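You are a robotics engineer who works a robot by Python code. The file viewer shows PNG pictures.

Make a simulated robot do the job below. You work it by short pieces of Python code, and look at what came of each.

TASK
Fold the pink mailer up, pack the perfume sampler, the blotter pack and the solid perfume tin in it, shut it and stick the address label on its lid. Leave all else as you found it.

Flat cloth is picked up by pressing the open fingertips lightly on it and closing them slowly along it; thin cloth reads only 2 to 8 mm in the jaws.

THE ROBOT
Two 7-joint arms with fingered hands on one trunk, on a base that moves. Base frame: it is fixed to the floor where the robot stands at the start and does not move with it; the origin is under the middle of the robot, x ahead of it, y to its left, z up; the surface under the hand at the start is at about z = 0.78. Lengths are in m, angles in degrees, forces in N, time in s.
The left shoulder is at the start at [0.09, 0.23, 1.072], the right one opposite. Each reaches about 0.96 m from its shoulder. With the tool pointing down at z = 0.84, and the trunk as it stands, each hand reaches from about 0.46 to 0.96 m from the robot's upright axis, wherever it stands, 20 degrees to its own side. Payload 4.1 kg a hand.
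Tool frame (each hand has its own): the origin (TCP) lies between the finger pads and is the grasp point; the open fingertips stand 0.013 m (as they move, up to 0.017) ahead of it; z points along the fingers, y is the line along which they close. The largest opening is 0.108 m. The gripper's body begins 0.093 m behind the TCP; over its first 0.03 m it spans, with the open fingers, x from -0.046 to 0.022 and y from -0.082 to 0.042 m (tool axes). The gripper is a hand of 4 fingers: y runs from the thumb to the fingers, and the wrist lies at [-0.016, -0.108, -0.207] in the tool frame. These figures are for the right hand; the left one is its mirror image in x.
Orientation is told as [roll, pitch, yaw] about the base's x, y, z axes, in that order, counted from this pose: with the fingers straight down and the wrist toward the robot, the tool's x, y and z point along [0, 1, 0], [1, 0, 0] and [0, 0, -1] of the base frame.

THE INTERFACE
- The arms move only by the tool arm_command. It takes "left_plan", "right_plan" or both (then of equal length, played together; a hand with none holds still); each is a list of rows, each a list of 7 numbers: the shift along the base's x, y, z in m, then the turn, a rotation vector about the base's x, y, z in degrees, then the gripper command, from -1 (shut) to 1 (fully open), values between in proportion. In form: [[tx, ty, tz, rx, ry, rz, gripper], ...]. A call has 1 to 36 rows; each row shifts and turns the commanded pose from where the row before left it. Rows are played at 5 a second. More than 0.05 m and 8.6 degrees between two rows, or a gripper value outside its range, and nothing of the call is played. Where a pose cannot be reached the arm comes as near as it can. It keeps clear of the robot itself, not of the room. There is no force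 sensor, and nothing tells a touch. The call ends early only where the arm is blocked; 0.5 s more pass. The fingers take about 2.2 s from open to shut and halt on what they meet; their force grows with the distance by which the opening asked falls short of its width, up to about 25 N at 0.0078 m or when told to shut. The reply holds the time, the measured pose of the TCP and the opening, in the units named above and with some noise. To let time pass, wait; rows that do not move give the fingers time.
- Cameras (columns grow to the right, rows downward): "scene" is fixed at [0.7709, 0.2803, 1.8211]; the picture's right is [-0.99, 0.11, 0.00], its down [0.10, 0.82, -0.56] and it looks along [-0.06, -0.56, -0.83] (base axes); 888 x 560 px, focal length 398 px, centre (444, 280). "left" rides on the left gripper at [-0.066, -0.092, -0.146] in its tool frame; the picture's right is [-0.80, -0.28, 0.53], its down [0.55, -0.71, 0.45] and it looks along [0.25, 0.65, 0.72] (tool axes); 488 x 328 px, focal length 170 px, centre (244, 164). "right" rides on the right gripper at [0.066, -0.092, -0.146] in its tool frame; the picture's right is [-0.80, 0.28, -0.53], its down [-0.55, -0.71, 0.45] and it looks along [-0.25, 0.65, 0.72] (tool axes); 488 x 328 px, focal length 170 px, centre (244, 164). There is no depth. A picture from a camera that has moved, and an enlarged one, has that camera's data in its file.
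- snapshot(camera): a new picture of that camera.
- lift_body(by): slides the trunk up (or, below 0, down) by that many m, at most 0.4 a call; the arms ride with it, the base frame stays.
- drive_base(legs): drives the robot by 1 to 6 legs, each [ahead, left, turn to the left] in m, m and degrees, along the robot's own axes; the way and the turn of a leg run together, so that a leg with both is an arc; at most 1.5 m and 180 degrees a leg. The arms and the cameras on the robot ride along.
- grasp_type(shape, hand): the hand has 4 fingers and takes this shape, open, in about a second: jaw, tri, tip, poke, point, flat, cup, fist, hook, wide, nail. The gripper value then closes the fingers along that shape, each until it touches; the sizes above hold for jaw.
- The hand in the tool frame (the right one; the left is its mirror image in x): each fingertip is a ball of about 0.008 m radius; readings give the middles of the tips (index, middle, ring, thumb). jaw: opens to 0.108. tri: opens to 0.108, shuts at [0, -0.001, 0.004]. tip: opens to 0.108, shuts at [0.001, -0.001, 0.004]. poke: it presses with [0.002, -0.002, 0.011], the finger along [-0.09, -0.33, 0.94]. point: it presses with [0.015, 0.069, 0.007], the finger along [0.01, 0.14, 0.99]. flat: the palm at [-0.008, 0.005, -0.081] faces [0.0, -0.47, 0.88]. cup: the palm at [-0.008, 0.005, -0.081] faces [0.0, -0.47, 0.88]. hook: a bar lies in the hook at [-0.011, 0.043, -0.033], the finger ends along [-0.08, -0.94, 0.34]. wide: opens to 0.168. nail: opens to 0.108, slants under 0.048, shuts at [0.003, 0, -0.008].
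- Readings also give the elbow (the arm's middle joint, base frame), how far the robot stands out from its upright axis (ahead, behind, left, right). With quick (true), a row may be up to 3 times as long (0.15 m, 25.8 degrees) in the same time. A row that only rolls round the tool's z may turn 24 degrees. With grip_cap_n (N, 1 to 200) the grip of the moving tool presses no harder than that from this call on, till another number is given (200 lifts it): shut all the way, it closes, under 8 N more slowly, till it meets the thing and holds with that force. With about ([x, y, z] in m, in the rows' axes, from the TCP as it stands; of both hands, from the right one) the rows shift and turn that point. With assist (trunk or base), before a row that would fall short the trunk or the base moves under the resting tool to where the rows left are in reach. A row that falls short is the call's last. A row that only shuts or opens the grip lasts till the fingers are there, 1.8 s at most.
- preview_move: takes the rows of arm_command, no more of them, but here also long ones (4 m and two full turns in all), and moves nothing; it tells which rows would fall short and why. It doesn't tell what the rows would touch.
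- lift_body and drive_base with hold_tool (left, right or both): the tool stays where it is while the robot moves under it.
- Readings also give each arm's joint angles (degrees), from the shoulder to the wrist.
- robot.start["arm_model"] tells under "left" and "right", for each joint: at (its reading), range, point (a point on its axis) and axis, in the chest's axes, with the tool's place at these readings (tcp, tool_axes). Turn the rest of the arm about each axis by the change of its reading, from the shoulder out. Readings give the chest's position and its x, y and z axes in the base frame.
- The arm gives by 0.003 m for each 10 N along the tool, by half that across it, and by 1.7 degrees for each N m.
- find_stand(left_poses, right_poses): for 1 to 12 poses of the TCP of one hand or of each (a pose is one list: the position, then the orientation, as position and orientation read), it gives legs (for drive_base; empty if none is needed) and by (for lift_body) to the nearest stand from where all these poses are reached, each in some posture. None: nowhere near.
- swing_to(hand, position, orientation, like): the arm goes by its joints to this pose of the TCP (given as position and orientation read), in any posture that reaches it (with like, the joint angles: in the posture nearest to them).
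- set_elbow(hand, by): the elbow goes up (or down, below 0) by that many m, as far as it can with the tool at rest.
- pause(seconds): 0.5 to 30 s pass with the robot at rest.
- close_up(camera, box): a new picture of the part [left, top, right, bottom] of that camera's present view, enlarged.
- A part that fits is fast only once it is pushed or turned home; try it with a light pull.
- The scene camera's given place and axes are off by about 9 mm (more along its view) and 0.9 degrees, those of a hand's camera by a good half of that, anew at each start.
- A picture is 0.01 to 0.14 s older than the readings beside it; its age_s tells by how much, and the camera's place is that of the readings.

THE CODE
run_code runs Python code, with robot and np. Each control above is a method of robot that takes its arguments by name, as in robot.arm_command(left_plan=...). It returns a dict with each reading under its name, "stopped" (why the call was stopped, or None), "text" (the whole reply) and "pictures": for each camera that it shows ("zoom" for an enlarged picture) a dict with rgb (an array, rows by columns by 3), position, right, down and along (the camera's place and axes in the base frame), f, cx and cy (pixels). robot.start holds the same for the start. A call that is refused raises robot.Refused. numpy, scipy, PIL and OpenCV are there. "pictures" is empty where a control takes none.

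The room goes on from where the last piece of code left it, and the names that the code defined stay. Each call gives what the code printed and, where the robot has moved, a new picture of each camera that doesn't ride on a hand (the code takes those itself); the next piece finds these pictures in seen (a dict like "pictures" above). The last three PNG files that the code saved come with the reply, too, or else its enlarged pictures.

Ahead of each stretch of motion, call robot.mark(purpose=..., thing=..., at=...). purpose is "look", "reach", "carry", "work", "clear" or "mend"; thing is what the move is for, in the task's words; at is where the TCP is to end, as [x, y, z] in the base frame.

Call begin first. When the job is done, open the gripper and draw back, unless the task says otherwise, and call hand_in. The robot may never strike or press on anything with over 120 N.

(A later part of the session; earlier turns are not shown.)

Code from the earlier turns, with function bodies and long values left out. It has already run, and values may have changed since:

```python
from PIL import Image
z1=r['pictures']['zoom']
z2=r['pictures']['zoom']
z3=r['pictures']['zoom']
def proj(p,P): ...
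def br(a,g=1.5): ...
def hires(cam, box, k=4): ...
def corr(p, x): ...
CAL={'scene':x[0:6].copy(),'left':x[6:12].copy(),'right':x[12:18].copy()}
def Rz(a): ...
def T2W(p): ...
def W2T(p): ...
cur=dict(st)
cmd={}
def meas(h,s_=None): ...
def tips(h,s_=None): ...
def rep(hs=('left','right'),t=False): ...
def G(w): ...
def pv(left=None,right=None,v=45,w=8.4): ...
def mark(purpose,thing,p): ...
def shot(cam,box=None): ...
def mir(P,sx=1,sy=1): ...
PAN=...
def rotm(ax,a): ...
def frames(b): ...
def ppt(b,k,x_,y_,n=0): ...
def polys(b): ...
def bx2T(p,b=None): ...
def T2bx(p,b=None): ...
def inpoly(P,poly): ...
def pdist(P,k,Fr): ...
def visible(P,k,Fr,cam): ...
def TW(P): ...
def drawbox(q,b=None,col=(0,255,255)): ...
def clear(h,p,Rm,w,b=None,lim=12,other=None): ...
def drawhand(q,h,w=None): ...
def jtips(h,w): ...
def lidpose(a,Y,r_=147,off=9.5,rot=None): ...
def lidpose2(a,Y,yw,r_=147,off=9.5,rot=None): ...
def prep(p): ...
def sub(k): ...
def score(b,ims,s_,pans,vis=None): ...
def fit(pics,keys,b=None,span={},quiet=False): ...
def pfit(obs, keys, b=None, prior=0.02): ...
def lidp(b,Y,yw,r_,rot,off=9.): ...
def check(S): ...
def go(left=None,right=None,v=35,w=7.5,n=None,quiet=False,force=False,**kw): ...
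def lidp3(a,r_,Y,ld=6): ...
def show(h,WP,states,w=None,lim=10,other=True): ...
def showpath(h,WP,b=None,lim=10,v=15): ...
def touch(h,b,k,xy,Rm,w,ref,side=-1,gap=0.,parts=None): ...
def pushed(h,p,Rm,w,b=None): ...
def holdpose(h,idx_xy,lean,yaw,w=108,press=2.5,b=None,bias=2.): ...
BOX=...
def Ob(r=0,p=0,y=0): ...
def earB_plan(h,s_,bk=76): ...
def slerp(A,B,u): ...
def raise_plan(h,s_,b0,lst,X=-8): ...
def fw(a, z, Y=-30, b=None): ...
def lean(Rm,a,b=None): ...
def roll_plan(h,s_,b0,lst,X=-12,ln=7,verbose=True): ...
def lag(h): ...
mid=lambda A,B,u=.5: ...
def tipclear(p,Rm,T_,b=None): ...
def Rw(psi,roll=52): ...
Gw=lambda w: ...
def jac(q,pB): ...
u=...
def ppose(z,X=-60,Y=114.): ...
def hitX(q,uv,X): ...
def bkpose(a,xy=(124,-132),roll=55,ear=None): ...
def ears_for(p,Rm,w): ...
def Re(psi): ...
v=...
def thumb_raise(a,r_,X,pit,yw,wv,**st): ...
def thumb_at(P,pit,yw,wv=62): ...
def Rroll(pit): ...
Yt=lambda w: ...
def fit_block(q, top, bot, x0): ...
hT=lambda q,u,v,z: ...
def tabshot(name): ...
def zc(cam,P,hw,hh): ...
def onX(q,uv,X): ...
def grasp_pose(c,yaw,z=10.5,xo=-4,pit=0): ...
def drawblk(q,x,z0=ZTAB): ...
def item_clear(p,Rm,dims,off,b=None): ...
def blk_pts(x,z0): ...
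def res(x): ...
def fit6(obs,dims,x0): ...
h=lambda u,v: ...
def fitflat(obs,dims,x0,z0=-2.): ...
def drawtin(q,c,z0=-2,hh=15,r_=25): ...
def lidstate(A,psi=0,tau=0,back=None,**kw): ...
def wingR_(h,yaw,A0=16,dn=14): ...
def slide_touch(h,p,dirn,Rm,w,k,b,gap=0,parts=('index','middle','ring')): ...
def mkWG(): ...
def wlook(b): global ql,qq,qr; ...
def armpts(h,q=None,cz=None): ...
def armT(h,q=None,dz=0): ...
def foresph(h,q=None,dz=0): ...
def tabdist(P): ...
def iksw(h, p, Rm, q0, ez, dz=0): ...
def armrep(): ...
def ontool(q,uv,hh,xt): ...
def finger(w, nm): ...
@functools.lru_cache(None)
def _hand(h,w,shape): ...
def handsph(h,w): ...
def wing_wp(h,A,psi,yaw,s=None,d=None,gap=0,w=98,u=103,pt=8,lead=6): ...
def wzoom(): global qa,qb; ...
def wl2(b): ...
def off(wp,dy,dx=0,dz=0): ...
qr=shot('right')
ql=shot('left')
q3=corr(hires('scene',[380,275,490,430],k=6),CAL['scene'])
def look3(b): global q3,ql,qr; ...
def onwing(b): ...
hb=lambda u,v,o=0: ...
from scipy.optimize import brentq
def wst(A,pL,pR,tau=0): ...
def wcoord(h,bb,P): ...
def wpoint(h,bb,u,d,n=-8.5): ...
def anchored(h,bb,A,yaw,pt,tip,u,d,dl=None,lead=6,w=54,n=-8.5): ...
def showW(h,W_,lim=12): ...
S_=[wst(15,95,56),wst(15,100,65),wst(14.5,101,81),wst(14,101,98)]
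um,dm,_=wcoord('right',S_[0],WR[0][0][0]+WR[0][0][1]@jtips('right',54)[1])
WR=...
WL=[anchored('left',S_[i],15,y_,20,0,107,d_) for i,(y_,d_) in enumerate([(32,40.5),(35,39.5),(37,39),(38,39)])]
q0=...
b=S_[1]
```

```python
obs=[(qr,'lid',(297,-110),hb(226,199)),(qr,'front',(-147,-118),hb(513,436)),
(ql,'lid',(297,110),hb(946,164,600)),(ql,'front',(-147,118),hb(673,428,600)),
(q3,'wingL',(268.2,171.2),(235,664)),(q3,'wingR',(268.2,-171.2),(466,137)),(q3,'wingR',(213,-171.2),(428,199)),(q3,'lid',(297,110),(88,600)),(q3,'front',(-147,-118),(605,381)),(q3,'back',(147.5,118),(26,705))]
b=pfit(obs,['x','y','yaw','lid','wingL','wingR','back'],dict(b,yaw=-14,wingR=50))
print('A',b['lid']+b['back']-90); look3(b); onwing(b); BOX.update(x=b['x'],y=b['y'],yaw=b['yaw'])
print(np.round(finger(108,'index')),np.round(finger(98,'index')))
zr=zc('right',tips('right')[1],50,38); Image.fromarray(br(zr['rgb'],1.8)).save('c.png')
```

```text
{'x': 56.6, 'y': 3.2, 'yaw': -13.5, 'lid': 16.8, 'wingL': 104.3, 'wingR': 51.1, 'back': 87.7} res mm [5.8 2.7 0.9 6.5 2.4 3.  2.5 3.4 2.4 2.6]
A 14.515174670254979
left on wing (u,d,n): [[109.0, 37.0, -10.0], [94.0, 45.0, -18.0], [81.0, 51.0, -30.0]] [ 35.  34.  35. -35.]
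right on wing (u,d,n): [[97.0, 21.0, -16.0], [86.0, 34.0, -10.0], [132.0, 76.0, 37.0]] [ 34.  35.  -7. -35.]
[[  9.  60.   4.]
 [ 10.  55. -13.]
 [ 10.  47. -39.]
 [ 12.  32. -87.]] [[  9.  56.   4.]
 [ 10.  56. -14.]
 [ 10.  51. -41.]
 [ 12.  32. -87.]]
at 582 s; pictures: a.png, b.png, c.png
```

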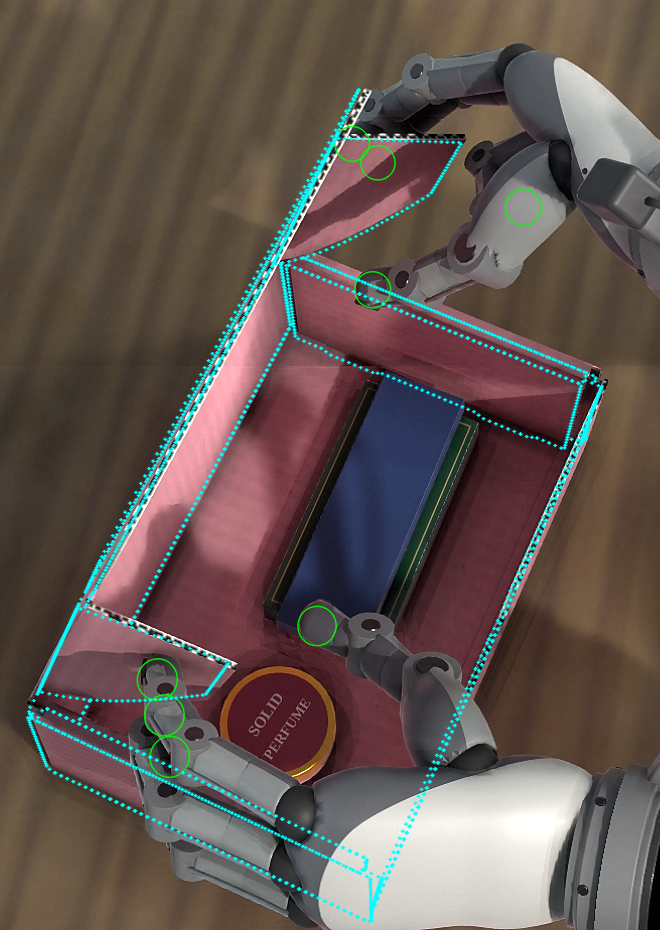

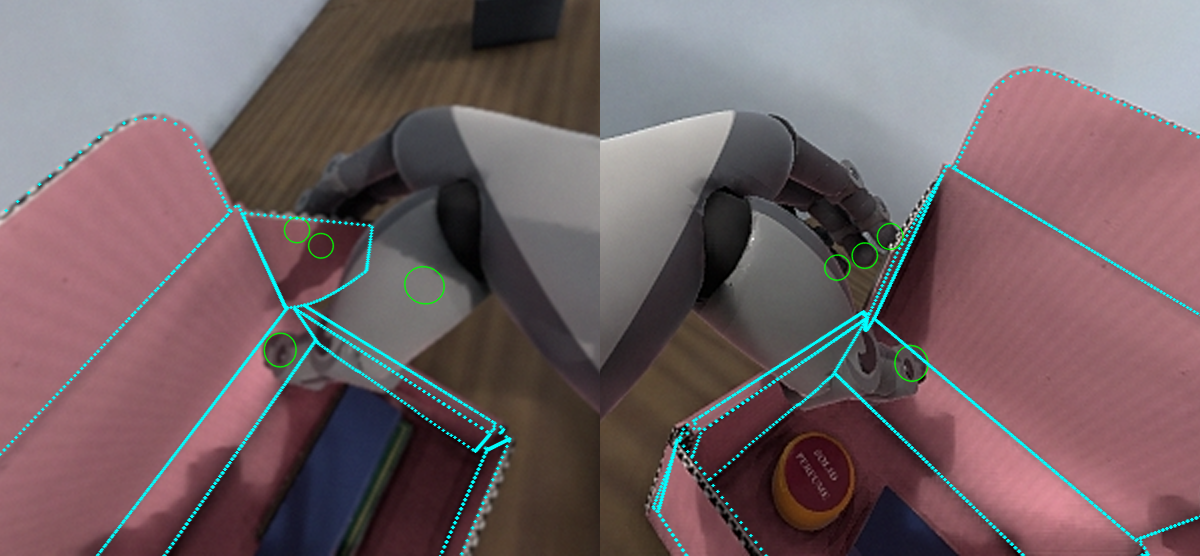

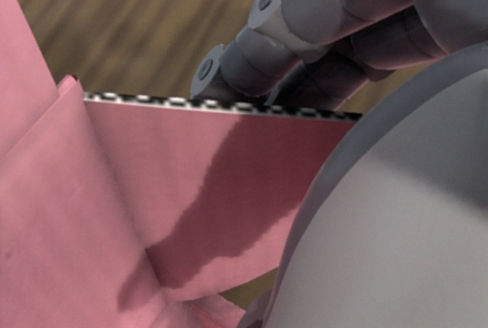

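```python
P=wpoint('right',b,8,14,0)
z1=zc('right',P,30,22); z2=zc('left',P,30,22)
u,v=proj(shot('scene'),TW(P[None]))[0]; z3=corr(hires('scene',[int(u-14),int(v-14),int(u+22),int(v+10)],k=12),CAL['scene'])
print(z3['rgb'].shape)
Image.fromarray(np.hstack([br(z1['rgb'],1.8),br(z2['rgb'],1.8)])).save('c.png'); Image.fromarray(br(z3['rgb'],2)).save('d.png')
```

```text
Traceback (most recent call last):
  File "code274", line 2, in <module>
    z1=zc('right',P,30,22); z2=zc('left',P,30,22)
                               ~~^^^^^^^^^^^^^^^^
  File "code208", line 3, in zc
    q0=shot(cam); u,v=proj(q0,T2W(P)); return shot(cam,[int(u-hw),int(v-hh),int(u+hw),int(v+hh)])
                                              ~~~~^^^^^^^^^^^^^^^^^^^^^^^^^^^^^^^^^^^^^^^^^^^^^^^
  File "code14", line 5, in shot
    p=robot.snapshot(camera=cam)['pictures'][cam] if box is None else zoom(cam,box)
                                                                      ~~~~^^^^^^^^^
  File "code4", line 2, in zoom
    return robot.close_up(camera=cam,box=[int(b) for b in box])['pictures']['zoom']
           ~~~~~~~~~~~~~~^^^^^^^^^^^^^^^^^^^^^^^^^^^^^^^^^^^^^^
Refused: 356 is not a number from 0 to 328
at 582 s; pictures: 1227_zoom.png
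```

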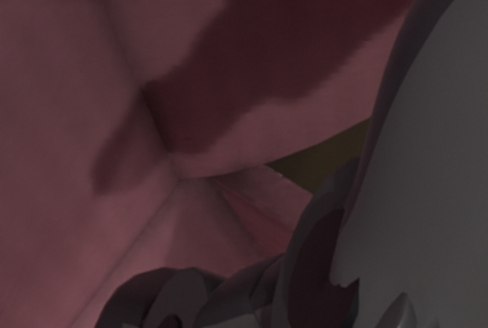

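```python
u,v=proj(shot('scene'),TW(P[None]))[0]; z3=corr(hires('scene',[int(u-14),int(v-14),int(u+22),int(v+10)],k=16),CAL['scene'])
Image.fromarray(br(z3['rgb'],2.2)).save('d.png')
Fr=frames(b); pts=[(150.5,110),(152,119),(157,130),(166,140)]
for ps in (51,62,75,85):
    bb=dict(b,wingR=ps); print(ps,[np.round(T2bx(ppt(bb,'wingR',x_,-y_)),1).tolist() for x_,y_ in pts])
print(PAN['stripR'],PAN['sideR'])
```

```text
51 [[78.1, -110.0, 72.6], [71.0, -115.7, 72.3], [61.5, -122.6, 75.0], [51.7, -128.9, 81.8]]
62 [[78.1, -110.0, 72.6], [70.1, -114.2, 72.1], [59.4, -119.4, 74.5], [48.6, -124.1, 81.0]]
75 [[78.1, -110.0, 72.6], [69.3, -112.3, 71.9], [57.8, -115.2, 74.1], [46.2, -117.8, 80.4]]
85 [[78.1, -110.0, 72.6], [69.1, -110.8, 71.9], [57.2, -111.7, 73.9], [45.3, -112.6, 80.2]]
('sideR', (0, -192), (-1, 0, 0), [(-73.8, -192), (-73.6, -198.3), (73.6, -198.3), (73.8, -192)]) ('base', (0, -120.5), (-1, 0, 0), [(-76, -120.5), (-78, -124), (-78, -192), (78, -192), (78, -124), (76, -120.5)])
at 582 s; pictures: d.png
```

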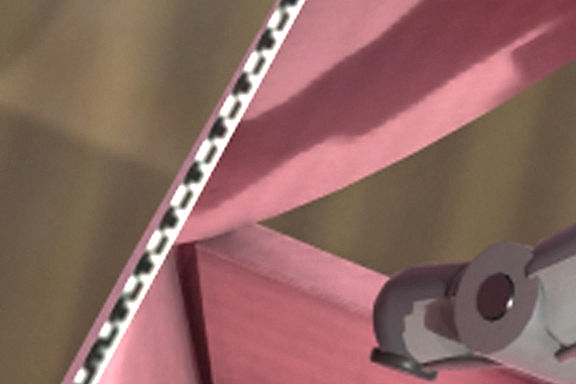

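```python
def armchk(pl,pr,ezl=None,ezr=None):
    qR=iksw('right',pr[0],pr[1],np.array(cur['right_joint angles']),ezr if ezr is not None else W2T(cur['right_elbow'])[2]); qL=iksw('left',pl[0],pl[1],np.array(cur['left_joint angles']),ezl if ezl is not None else W2T(cur['left_elbow'])[2])
    FL,FR=foresph('left',qL),foresph('right',qR)
    return 'qR %s qL %s table %d %d each other %d'%(np.round(qR).astype(int).tolist(),np.round(qL).astype(int).tolist(),tabdist(FL)-42,tabdist(FR)-42,np.linalg.norm(FL[:,None]-FR,axis=2).min()-84)
kR=[dict(A=14.5,psi=22,yaw=26,s=14,w=108,pt=20,gap=1),dict(A=14.5,psi=45,yaw=24,s=12,w=108,pt=20,gap=-1),dict(A=14,psi=65,yaw=23,s=12,w=108,pt=20,gap=-1),dict(A=14,psi=82,yaw=23,s=12,w=108,pt=20,gap=-1),dict(A=14,psi=97,yaw=24,d=48,w=108,pt=20)]
ER=[wing_wp('right',**k) for k in kR]
EL=[anchored('left',wst(14.5,pl,k['psi']),14.5,38,20,0,109,d_) for k,(pl,d_) in zip(kR,[(82,40),(92,38.7),(100,37.6),(101,37.5),(101,37.5)])]
for (wr,bb),(wl,_,_) in zip(ER,EL):
    c=ppt(bb,'wingR',268.2,-171.2)
    print(np.round(wr[0]),np.round(wl[0]),np.round(wcoord('right',bb,wr[0]+wr[1]@jtips('right',108)[0])),np.round((c-wr[0])@wr[1]),clear('right',wr[0],wr[1],108,dict(bb,wingL=100),12,other=(wl[0],wl[1],54)),'\n    ',armchk(wl,wr,ezr=25))
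print(np.round(cmd['right'][0]),np.round(cmd['left'][0]))
```

```text
[  45. -125.  142.] [ 72. 107. 151.] [ 96.  62. -20.] [ 24.  47. -20.] index/wingR 1 
     qR [11, 12, -47, 115, -61, -88, 134] qL [10, 29, -40, 123, -30, -50, 120] table 65 50 each other 89
[  28. -104.  138.] [ 70. 100. 150.] [ 97.  56. -15.] [ 24.  50. -18.] index/wingR -1 
     qR [12, 11, -52, 114, -64, -94, 137] qL [10, 29, -41, 123, -31, -51, 121] table 65 52 each other 61
[ 22. -84. 136.] [ 69.  95. 151.] [ 97.  51. -13.] [ 24.  50. -18.] index/wingR -1 
     qR [13, 9, -54, 111, -65, -97, 138] qL [11, 28, -42, 123, -32, -52, 122] table 65 52 each other 36
[ 22. -66. 135.] [ 69.  94. 151.] [97. 48. -9.] [ 24.  50. -18.] index/wingR -1 
     qR [14, 6, -55, 109, -66, -97, 138] qL [11, 28, -42, 123, -32, -52, 122] table 65 51 each other 19
[ 20. -53. 139.] [ 69.  94. 151.] [103.  48.  -8.] [ 21.  48. -12.] index/wingR -0, cam/OTHER cam 35 
     qR [14, 5, -56, 109, -67, -97, 137] qL [11, 28, -42, 123, -32, -52, 122] table 65 55 each other 9
[  57. -106.  159.] [ 68.  90. 148.]
at 582 s; pictures: none, as the robot has not moved
```

```python
kR=[dict(A=14.5,psi=22,yaw=26,s=14,w=108,pt=20,gap=1),dict(A=14.5,psi=45,yaw=24,s=12,w=108,pt=20,gap=-1),dict(A=14,psi=65,yaw=24,s=12,w=108,pt=20,gap=-1),dict(A=14,psi=80,yaw=27,s=12,w=108,pt=20,gap=-1),dict(A=14,psi=97,yaw=32,d=46,u=98,w=108,pt=20)]
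ER=[wing_wp('right',**k) for k in kR]
EL=[anchored('left',wst(14.5,pl,k['psi']),14.5,yw,20,0,109,d_) for k,(pl,d_,yw) in zip(kR,[(82,40,38),(92,38.3,41),(100,36.8,44),(101,36.5,45),(101,36.5,45)])]
for (wr,bb),(wl,_,_) in zip(ER,EL):
    c=ppt(bb,'wingR',268.2,-171.2)
    print(np.round(wr[0]),np.round(wl[0]),np.round(wcoord('right',bb,wr[0]+wr[1]@jtips('right',108)[0])),np.round((c-wr[0])@wr[1]),clear('right',wr[0],wr[1],108,dict(bb,wingL=100),12,other=(wl[0],wl[1],54)),'\n    ',armchk(wl,wr,ezr=25))
# lift-off waypoint: middle tip along the wing's own arc
b0=wst(14.5,88,30); Rm=slerp(cmd['right'][1],ER[0][0][1],0.45); t=jtips('right',75)
E0=(wpoint('right',b0,88,37,-9)-Rm@t[1],Rm,G(75)); L0=anchored('left',b0,14.5,38,20,0,109,39.3)[0]
print(np.round(E0[0]),clear('right',E0[0],E0[1],75,b0,12))
showpath('right',[E0,ER[0][0]],wst(14.5,85,28),lim=6,v=8)
pv(left=[L0,EL[0][0]],right=[E0,ER[0][0]],v=8,w=5)
```

```text
[  45. -125.  142.] [ 72. 107. 151.] [ 96.  62. -20.] [ 24.  47. -20.] index/wingR 1 
     qR [11, 12, -47, 115, -61, -88, 134] qL [10, 29, -40, 123, -30, -50, 120] table 65 50 each other 89
[  28. -104.  138.] [ 70. 102. 150.] [ 97.  56. -15.] [ 24.  50. -18.] index/wingR -1 
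     qR [12, 11, -52, 114, -64, -94, 137] qL [10, 29, -39, 123, -27, -48, 117] table 67 52 each other 70
[ 22. -84. 136.] [ 69.  98. 150.] [ 97.  51. -12.] [ 24.  50. -18.] index/wingR -1 
     qR [13, 9, -54, 112, -65, -96, 138] qL [9, 29, -38, 124, -24, -45, 113] table 68 53 each other 59
[ 18. -69. 134.] [ 69.  98. 150.] [97. 47. -9.] [ 24.  50. -18.] index/wingR -1 
     qR [13, 9, -56, 112, -64, -95, 137] qL [9, 29, -37, 124, -22, -44, 111] table 69 55 each other 60
[ 16. -58. 133.] [ 69.  98. 150.] [98. 46. -8.] [ 26.  46. -14.] index/wingR 0 
     qR [13, 11, -57, 114, -63, -92, 136] qL [9, 29, -37, 124, -22, -44, 111] table 69 60 each other 69
[  61. -106.  161.] middle/wingR -6
0 [  59. -106.  160.] middle/wingR -8
1 [  60. -107.  160.] middle/wingR -6
2 [  56. -111.  156.] index/wingR -2
3 [  53. -116.  151.] index/wingR -1
4 [  49. -120.  147.] index/wingR 3
5 [  45. -125.  142.] index/wingR 4
7 rows: every row is in reach
left fingertips at the last pose, as now bent (base frame): [[0.835, -0.017, 0.951], [0.836, -0.009, 0.934], [0.837, 0.002, 0.919], [0.772, -0.033, 0.923]]
right fingertips at the last pose, as now bent (base frame): [[0.711, -0.266, 0.942], [0.704, -0.269, 0.925], [0.641, -0.221, 0.923], [0.709, -0.199, 0.916]]
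at 582 s; pictures: scene
```

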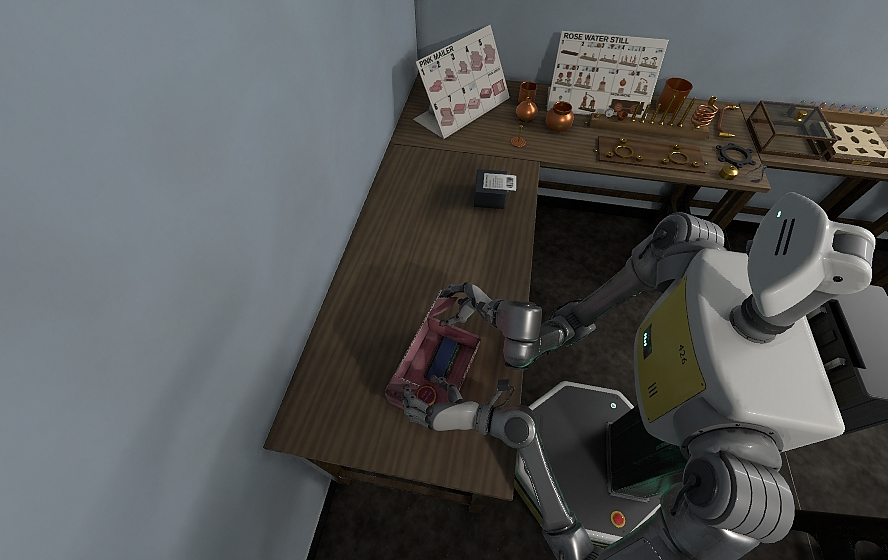

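```python
mark('mend','pink mailer lid wings',ER[0][0][0])
E0=(E0[0]+Rz(BOX['yaw'])@np.array([0,-3.,0]),E0[1],E0[2])
go(left=[L0,EL[0][0]],right=[E0,ER[0][0]],v=8,w=5,n=9)
b=wst(14.5,82,28); look3(b); onwing(b); armrep()
```

```text
left t=584.7 pos [ 71.5 106.6 152.4] err [-0.6 -0.1  1.8] [-0.1  0.   0.1] w 0.054 q [12, 33, -43, 124, -32, -52, 126]
right t=584.7 pos [  45.8 -124.4  143.6] err [0.4 0.2 1.1] [-0.1  0.1  0.3] w 0.1055 q [12, 13, -49, 116, -61, -90, 135]
left on wing (u,d,n): [[111.0, 39.0, -9.0], [95.0, 49.0, -15.0], [82.0, 58.0, -24.0]] [ 35.  34.  35. -35.]
right on wing (u,d,n): [[97.0, 59.0, -27.0], [82.0, 69.0, -22.0], [98.0, 83.0, 70.0]] [ 60.  61.  -7. -61.]
elbows [-351.  426.   74.] [-348. -301.   28.] table 70 53 each other 98
at 585 s; pictures: scene, a.png, b.png
```

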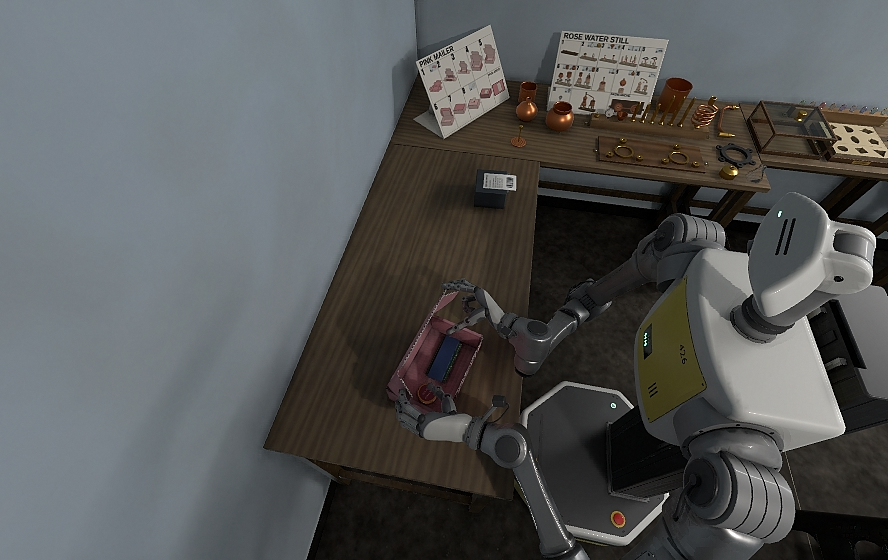

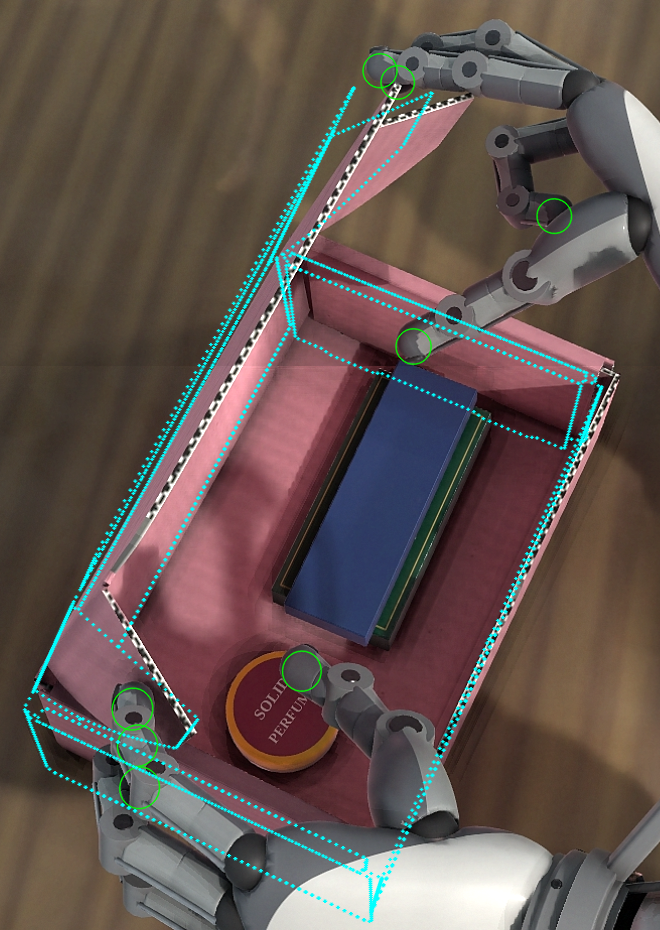

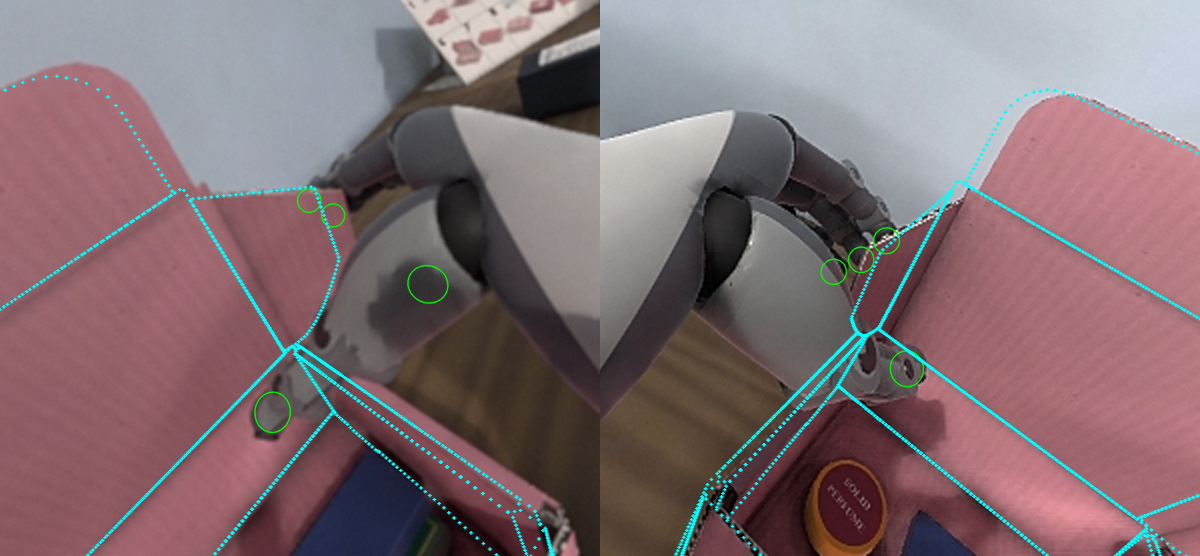

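```python
obs=[(qr,'lid',(297,-110),hb(205,183)),(qr,'front',(-147,-118),hb(556,503)),(qr,'wingR',(268.2,-171.2),hb(342,190)),
(ql,'lid',(297,110),hb(973,189,600)),(ql,'wingL',(268.2,171.2),hb(872,247,600)),
(q3,'wingL',(268.2,171.2),(194,733)),(q3,'wingR',(268.2,-171.2),(473,97)),(q3,'wingR',(213,-171.2),(436,150)),(q3,'lid',(297,110),(104,583)),(q3,'front',(-147,-118),(617,375)),(q3,'back',(147.5,118),(38,694))]
b=pfit(obs,['x','y','yaw','lid','wingL','wingR','back'],dict(b,wingL=68,wingR=35))
print('A',b['lid']+b['back']-90); look3(b); onwing(b); BOX.update(x=b['x'],y=b['y'],yaw=b['yaw'])
for hh,w_ in (('left',54),('right',108)): print(clear(hh,*meas(hh),w_,b,14))
c=ppt(b,'wingR',268.2,-171.2); print(np.round((c-meas('right')[0])@meas('right')[1]))
u,v=proj(shot('scene'),TW(c[None]))[0]; z3=corr(hires('scene',[int(u-24),int(v-16),int(u+24),int(v+16)],k=14),CAL['scene'])
Image.fromarray(br(z3['rgb'],2.0)).save('d.png')
```

```text
{'x': 54.9, 'y': -6.2, 'yaw': -14.1, 'lid': 16.8, 'wingL': 67.8, 'wingR': 36.3, 'back': 89.2} res mm [2.6 1.7 1.8 2.1 0.9 0.3 1.9 0.5 0.9 3.5 2.8]
A 16.035745693788385
left on wing (u,d,n): [[111.0, 39.0, -10.0], [96.0, 50.0, -13.0], [83.0, 62.0, -19.0]] [ 35.  34.  35. -35.]
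right on wing (u,d,n): [[96.0, 41.0, -35.0], [81.0, 53.0, -32.0], [99.0, 81.0, 56.0]] [ 60.  61.  -7. -61.]
index/wingL 1
index/wingR 0
[ 12.  38. -37.]
at 585 s; pictures: a.png, b.png, d.png
```

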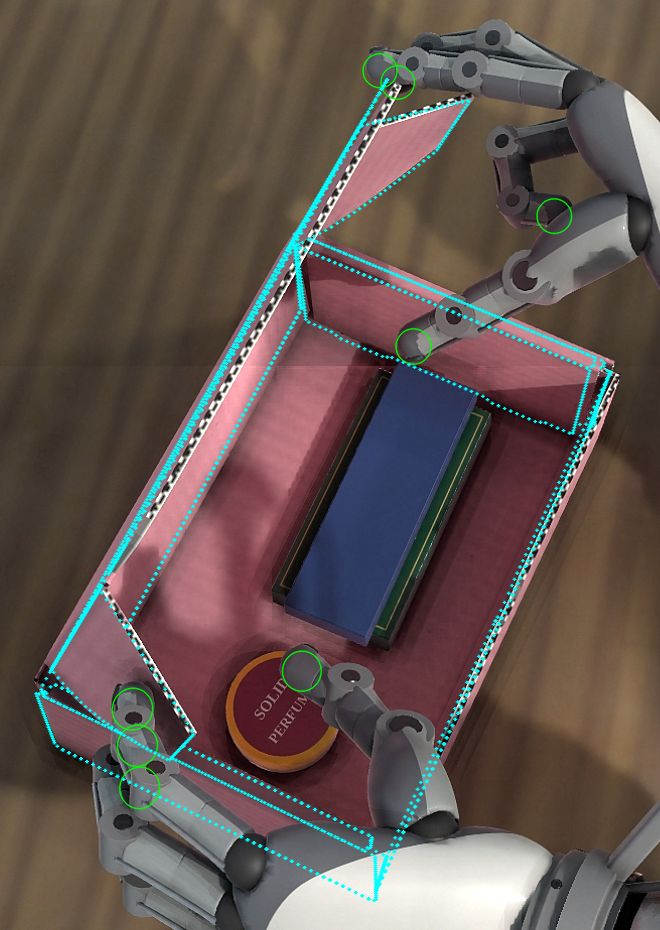

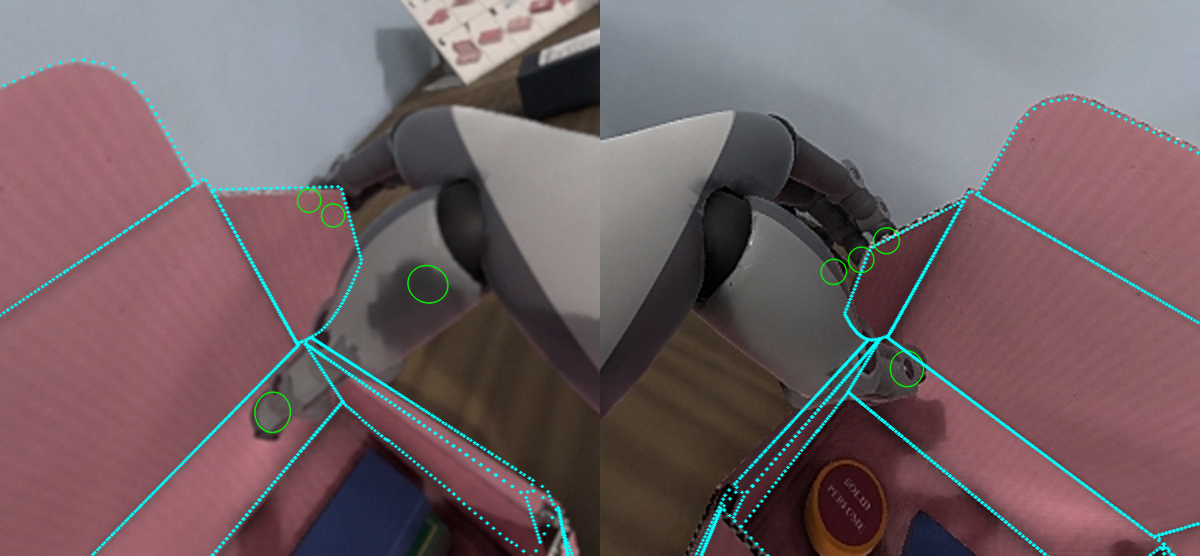

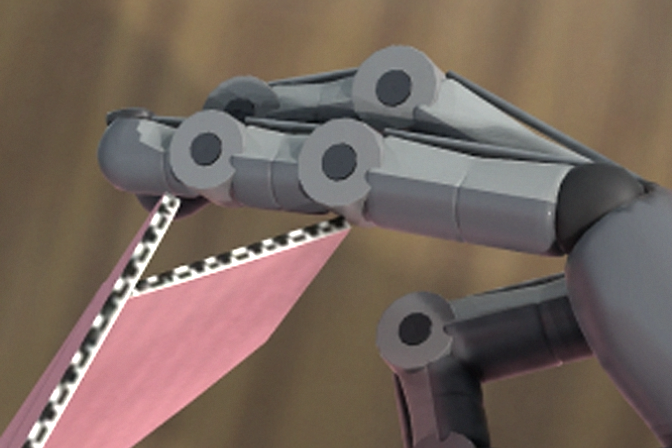

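```python
kR=[dict(A=16,psi=34,yaw=25,s=12,w=108,pt=20,gap=2),dict(A=15.5,psi=48,yaw=24,s=11,w=108,pt=20,gap=-1),dict(A=14.5,psi=66,yaw=24,s=11,w=108,pt=20,gap=-1)]
ER=[wing_wp('right',**k) for k in kR]
EL=[anchored('left',wst(k['A'],pl,k['psi']),k['A'],yw,20,0,110,d_,n=-9) for k,(pl,d_,yw) in zip(kR,[(67.8,39,38),(78,37.3,41),(90,35.4,44)])]
for (wr,bb),(wl,_,_) in zip(ER,EL): print(np.round(wr[0]),np.round(wl[0]),clear('right',wr[0],wr[1],108,dict(bb,wingL=100),12,other=(wl[0],wl[1],54)),armchk(wl,wr,ezr=25))
mark('reach','pink mailer right lid wing',ER[0][0][0])
pm=(0.6*cmd['right'][0]+0.4*ER[0][0][0])+Rz(BOX['yaw'])@np.array([0,-3.,0])
go(right=[(pm,None,None),ER[0][0]],v=8,quiet=True)
b=wst(16,66,33); look3(b); onwing(b); rep()
```

```text
[  30. -125.  139.] [ 76. 105. 151.] index/wingR 2 qR [11, 12, -50, 115, -63, -91, 136] qL [13, 33, -43, 122, -32, -51, 127] table 65 53 each other 96
[  22. -110.  136.] [ 73. 101. 151.] index/wingR -1 qR [12, 11, -52, 114, -64, -95, 137] qL [13, 33, -43, 122, -29, -48, 124] table 67 54 each other 84
[ 17. -92. 135.] [ 72.  95. 152.] index/wingR -1 qR [13, 10, -54, 113, -65, -96, 138] qL [12, 33, -42, 123, -26, -46, 120] table 69 55 each other 72
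left on wing (u,d,n): [[112.0, 44.0, -7.0], [97.0, 54.0, -10.0], [84.0, 67.0, -16.0]] [ 35.  34.  35. -35.]
right on wing (u,d,n): [[99.0, 61.0, -19.0], [83.0, 72.0, -14.0], [101.0, 92.0, 76.0]] [ 61.  61.  -7. -61.]
left t=585.7 pos [ 71.4 106.7 152.4] err [-0.6  0.   1.8] [-0.1  0.   0.1] w 0.0545 q [12, 33, -43, 124, -32, -52, 126]
right t=585.7 pos [  29.2 -125.9  139.1] err [-0.8 -0.5  0.5] [-0.1  0.1  0.2] w 0.1039 q [11, 12, -50, 116, -64, -92, 135]
at 586 s; pictures: scene, a.png, b.png
```

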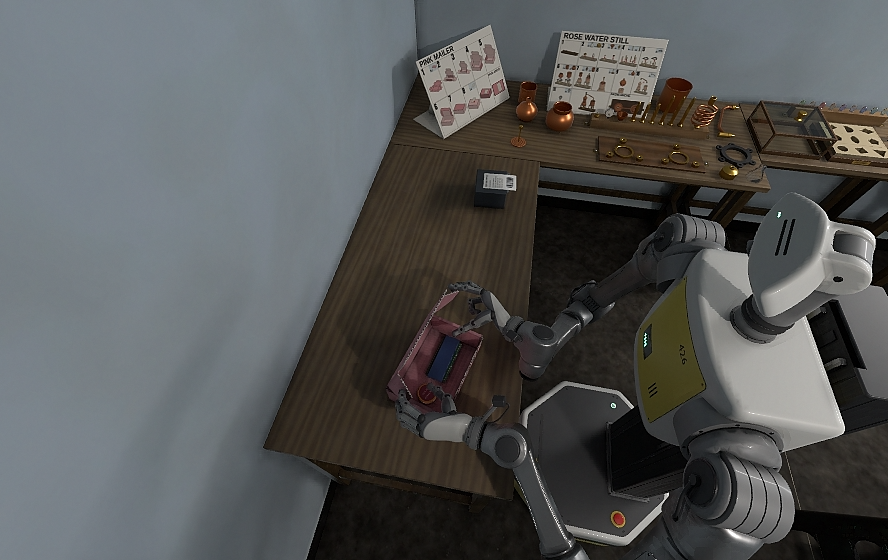

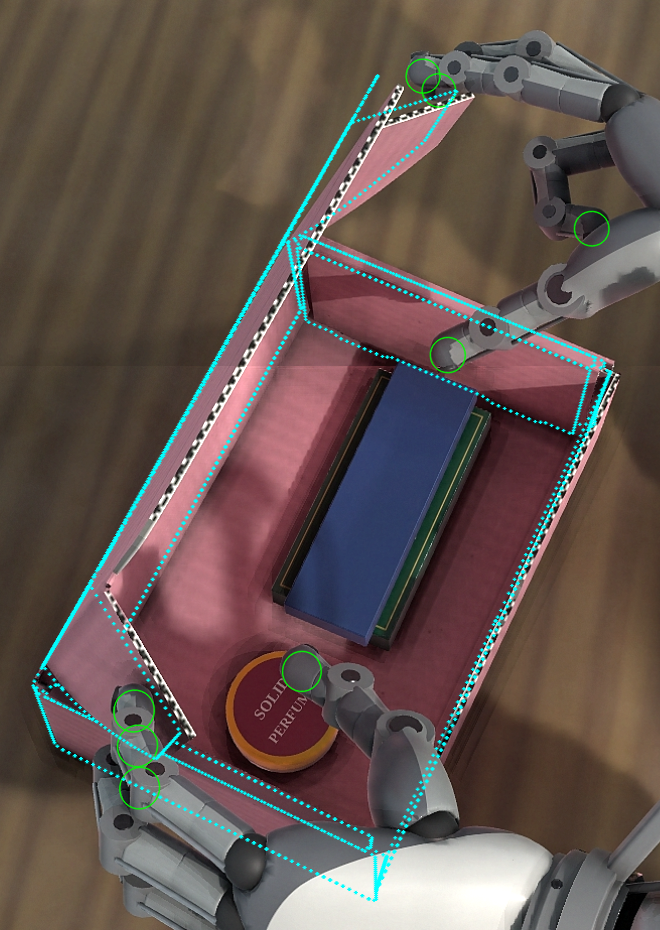

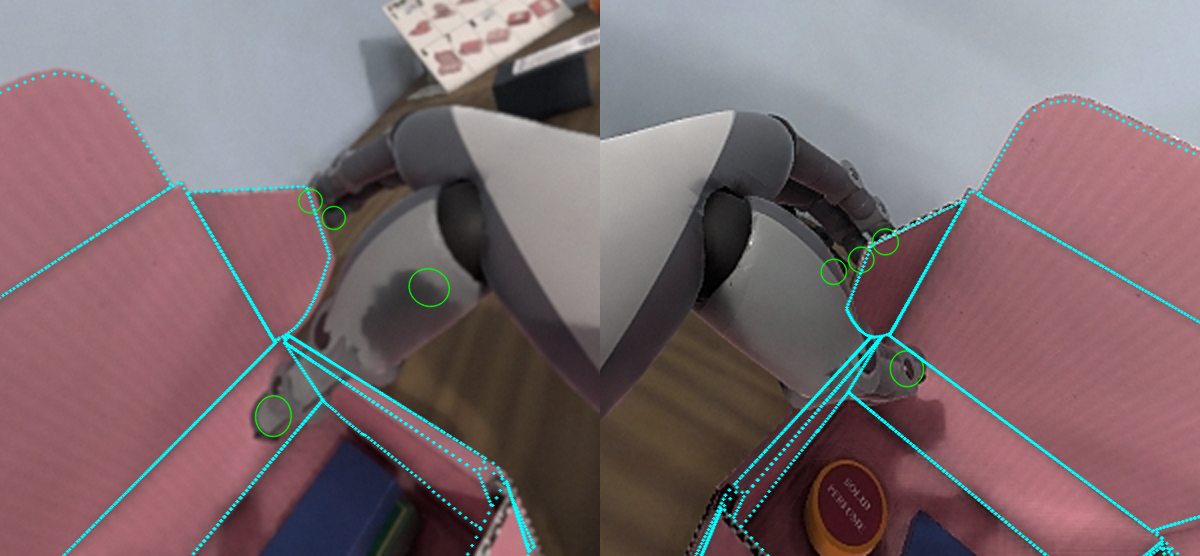

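```python
_ls=lidstate
BK=[89.0]
def lidstate(A,psi=0,tau=0,back=None,**kw):
    bk=back if back is not None else BK[0]
    return dict(BOX,back=bk,lid=A+90-bk,wingL=psi,wingR=psi,tuck=tau,**kw)
kR=[dict(A=16,psi=37,yaw=25,s=12,w=108,pt=20,gap=0),dict(A=15.5,psi=50,yaw=24,s=11,w=108,pt=20,gap=-1),dict(A=14.5,psi=67,yaw=24,s=11,w=108,pt=20,gap=-1)]
ER=[wing_wp('right',**k) for k in kR]
EL=[anchored('left',wst(k['A'],pl,k['psi']),k['A'],yw,20,0,110,d_,n=-9) for k,(pl,d_,yw) in zip(kR,[(69,39,38),(80,37,41),(92,35,44)])]
print(np.round(cmd['right'][0]),np.round(cmd['left'][0]))
for (wr,bb),(wl,_,_) in zip(ER,EL): print(np.round(wr[0]),np.round(wl[0]),clear('right',wr[0],wr[1],108,dict(bb,wingL=100),12,other=(wl[0],wl[1],54)))
mark('work','pink mailer lid wings',ER[2][0][0])
go(left=[e[0] for e in EL],right=[e[0] for e in ER],v=5,w=4)
b=wst(14.5,92,67); look3(b); onwing(b); armrep()
```

```text
[  30. -125.  139.] [ 72. 107. 151.]
[  24. -120.  138.] [ 72. 106. 151.] index/wingR 0
[  17. -107.  136.] [ 69. 101. 151.] index/wingR -1
[ 13. -90. 135.] [ 68.  95. 152.] index/wingR -1
left t=588.0 pos [ 68.4  95.1 155. ] err [0.4 0.2 3. ] [-0.2 -0.   0.3] w 0.0547 q [14, 37, -44, 124, -28, -47, 126]
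right t=588.0 pos [ 12.5 -90.5 137.1] err [-0.9 -0.6  2.1] [-0.4 -0.1  0. ] w 0.1037 q [11, 8, -54, 113, -68, -95, 136]
left on wing (u,d,n): [[112.0, 33.0, -11.0], [97.0, 40.0, -18.0], [84.0, 47.0, -30.0]] [ 36.  34.  35. -35.]
right on wing (u,d,n): [[99.0, 51.0, -8.0], [85.0, 63.0, -15.0], [101.0, 129.0, 50.0]] [ 56.  61.  -7. -61.]
elbows [-344.  444.   87.] [-361. -264.   21.] table 75 62 each other 75
at 588 s; pictures: scene, a.png, b.png
```

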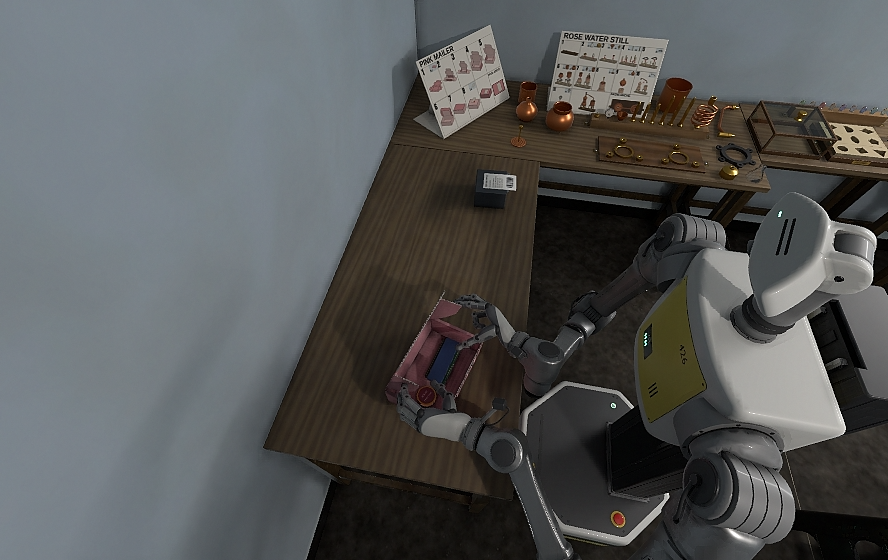

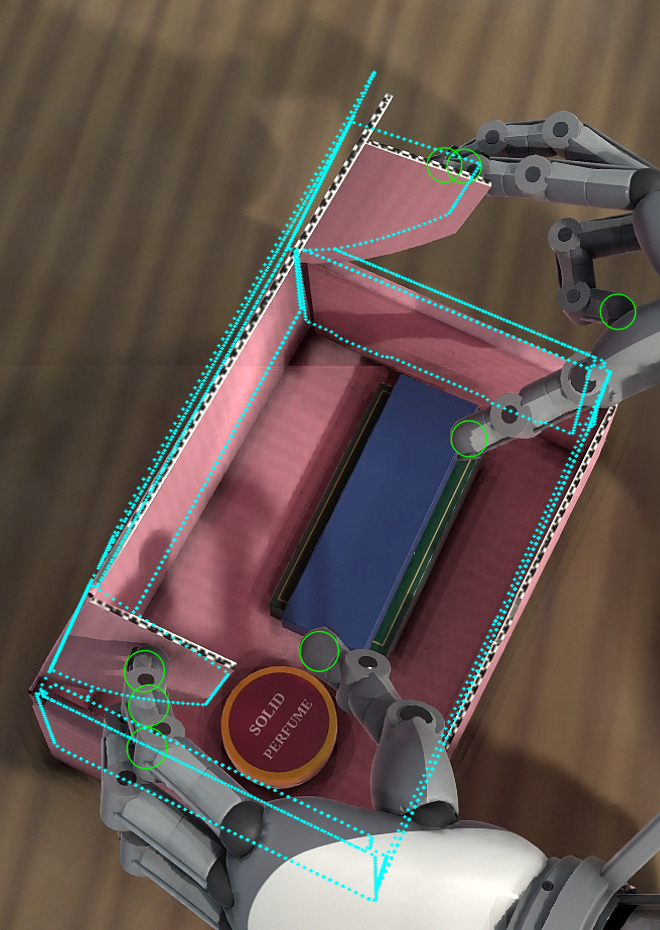

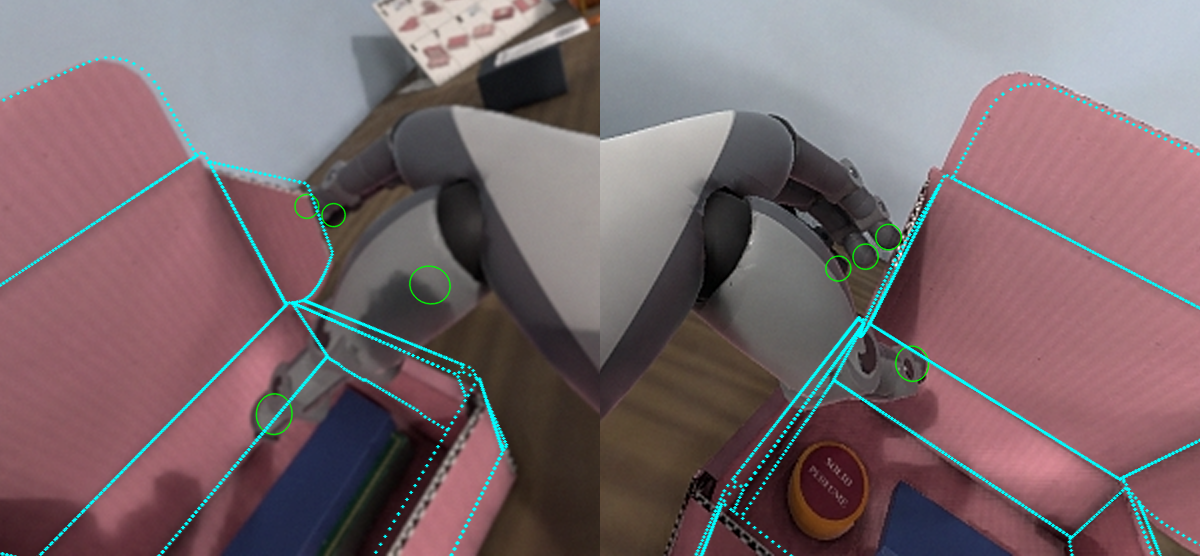

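```python
obs=[(qr,'lid',(297,-110),hb(199,158)),(qr,'front',(-147,-118),hb(480,396)),(qr,'wingR',(268.2,-171.2),hb(309,193)),
(ql,'lid',(297,110),hb(933,167,600)),(ql,'front',(-147,118),hb(696,475,600)),
(q3,'wingL',(268.2,171.2),(235,665)),(q3,'wingR',(268.2,-171.2),(490,180)),(q3,'wingR',(213,-171.2),(457,233)),(q3,'lid',(297,110),(89,592)),(q3,'back',(147.5,118),(30,695)),(q3,'wingR',(290,-110),(366,142))]
b=pfit(obs,['x','y','yaw','lid','wingL','wingR','back'],dict(b,wingL=100,wingR=68))
print('A',b['lid']+b['back']-90); look3(b); onwing(b); BOX.update(x=b['x'],y=b['y'],yaw=b['yaw'])
for hh,w_ in (('left',54),('right',108)): print(clear(hh,*meas(hh),w_,b,14))
c=ppt(b,'wingR',268.2,-171.2); print(np.round((c-meas('right')[0])@meas('right')[1]))
u,v=proj(shot('scene'),TW(c[None]))[0]; z3=corr(hires('scene',[int(u-24),int(v-16),int(u+24),int(v+16)],k=14),CAL['scene'])
Image.fromarray(br(z3['rgb'],2.0)).save('d.png')
```

```text
{'x': 55.4, 'y': 2.7, 'yaw': -16.1, 'lid': 16.1, 'wingL': 104.5, 'wingR': 64.0, 'back': 89.6} res mm [0.4 3.8 1.  1.9 6.4 1.1 1.6 0.8 2.8 1.8 1.7]
A 15.649185463544796
left on wing (u,d,n): [[113.0, 31.0, -10.0], [98.0, 37.0, -18.0], [86.0, 42.0, -31.0]] [ 36.  34.  35. -35.]
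right on wing (u,d,n): [[98.0, 46.0, -16.0], [84.0, 59.0, -23.0], [102.0, 123.0, 43.0]] [ 56.  61.  -7. -61.]
index/wingL 0
index/wingR 6
[ 21.  41. -20.]
at 588 s; pictures: a.png, b.png, d.png
```

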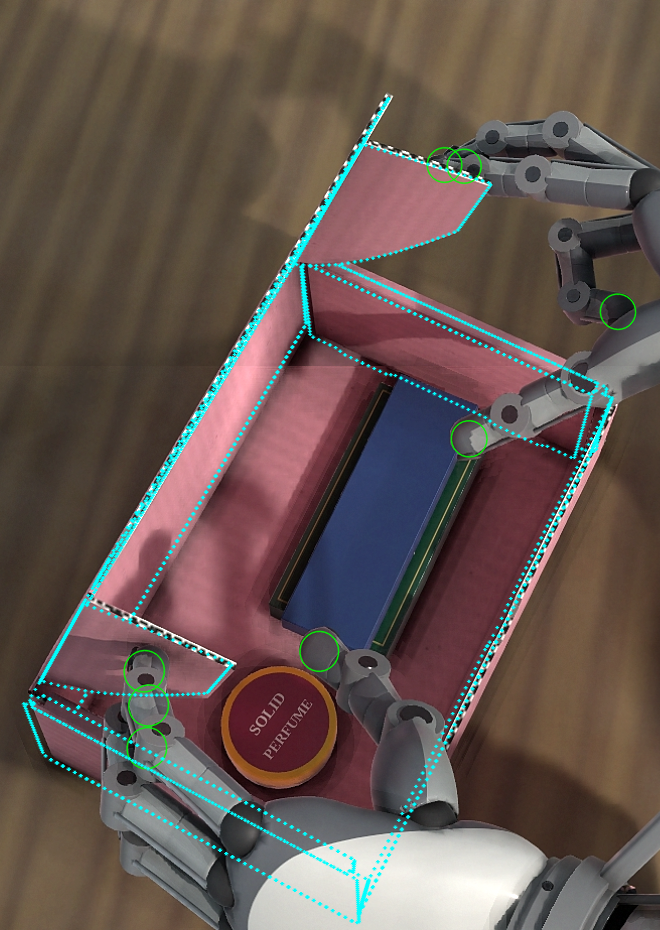

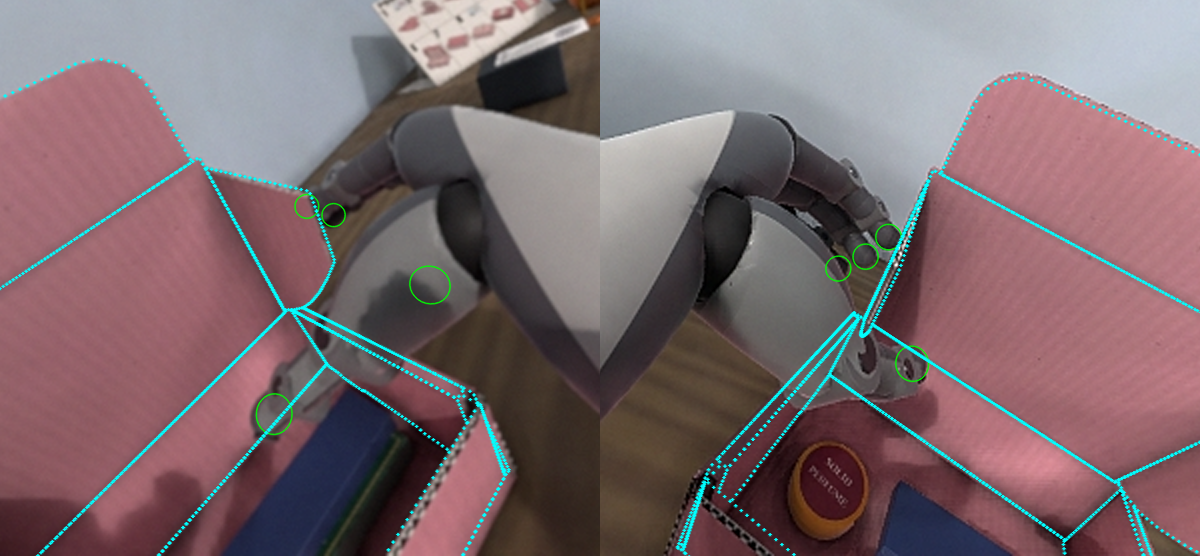

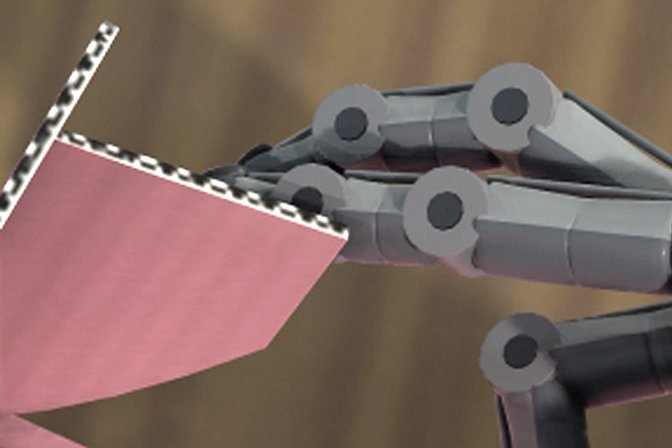

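```python
ims=[]
for hh in ('right','left'):
    P=wpoint(hh,b,6,10,0); u,v=proj(shot('scene'),TW(P[None]))[0]
    z3=corr(hires('scene',[int(u-10),int(v-10),int(u+14),int(v+8)],k=22),CAL['scene']); ims.append(br(z3['rgb'],2.4))
Image.fromarray(np.hstack(ims)).save('a.png')
ims=[]
for hh in ('right','left'):
    P=wpoint(hh,b,6,10,0); z1=zc(hh,P,27,18); ims.append(br(z1['rgb'],2.2))
Image.fromarray(np.hstack(ims)).save('b.png')
print([np.round(T2bx(ppt(b,'wingR',x_,-y_)),1).tolist() for x_,y_ in [(150.5,110),(152,119),(157,130),(166,140)]], np.round(T2bx(ppt(b,'stripR',60,-195)),1), np.round(T2bx(ppt(b,'lid',147.5,-110)),1))
try:
    P=wpoint('right',b,6,10,0); print(proj(shot('left'),T2W(P)), proj(shot('right'),T2W(wpoint('left',b,6,10,0))))
except Exception as e: print(e)
```

```text
[[75.7, -110.0, 72.7], [67.5, -113.9, 71.9], [56.6, -118.8, 74.1], [45.6, -123.2, 80.3]] [  60.  -117.5   69.8] [  76.5 -110.    69.8]
[363.8999123  298.08800052] [110.50770445 340.52897875]
at 588 s; pictures: a.png, b.png
```

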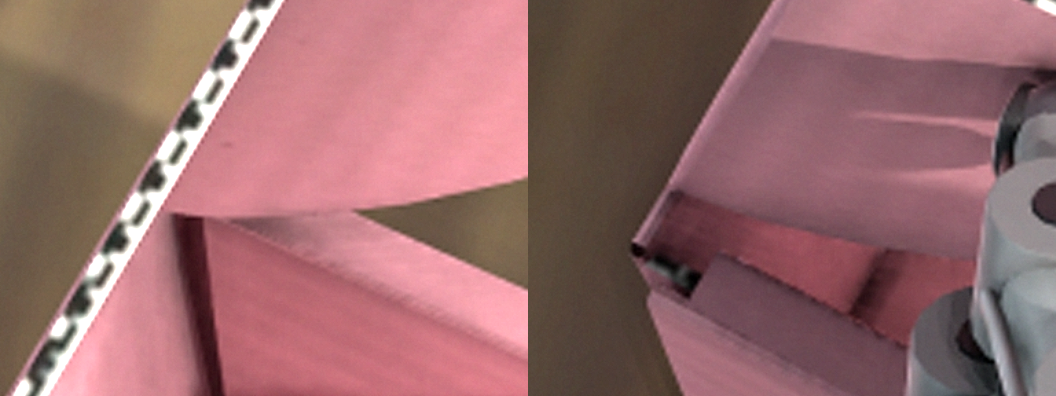

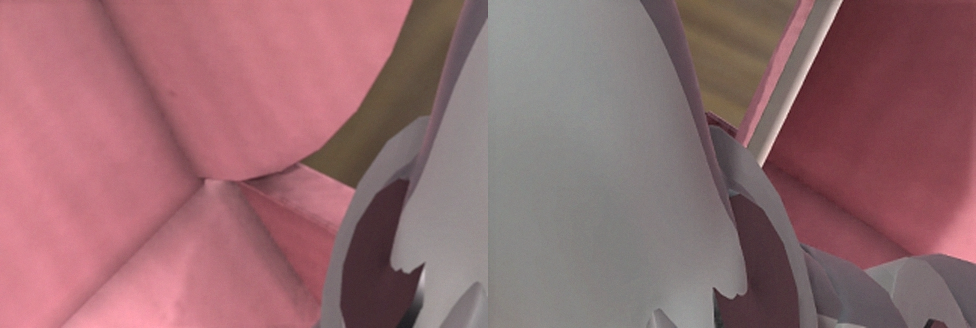

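```python
z1=shot('left',[334,278,394,318]); 
P=wpoint('right',b,5,9,0); z2=zc('right',P,15,10)
Image.fromarray(np.hstack([br(z1['rgb'],2.2),br(z2['rgb'],2.2)])).save('b.png')
```

```text
at 588 s; pictures: b.png
```

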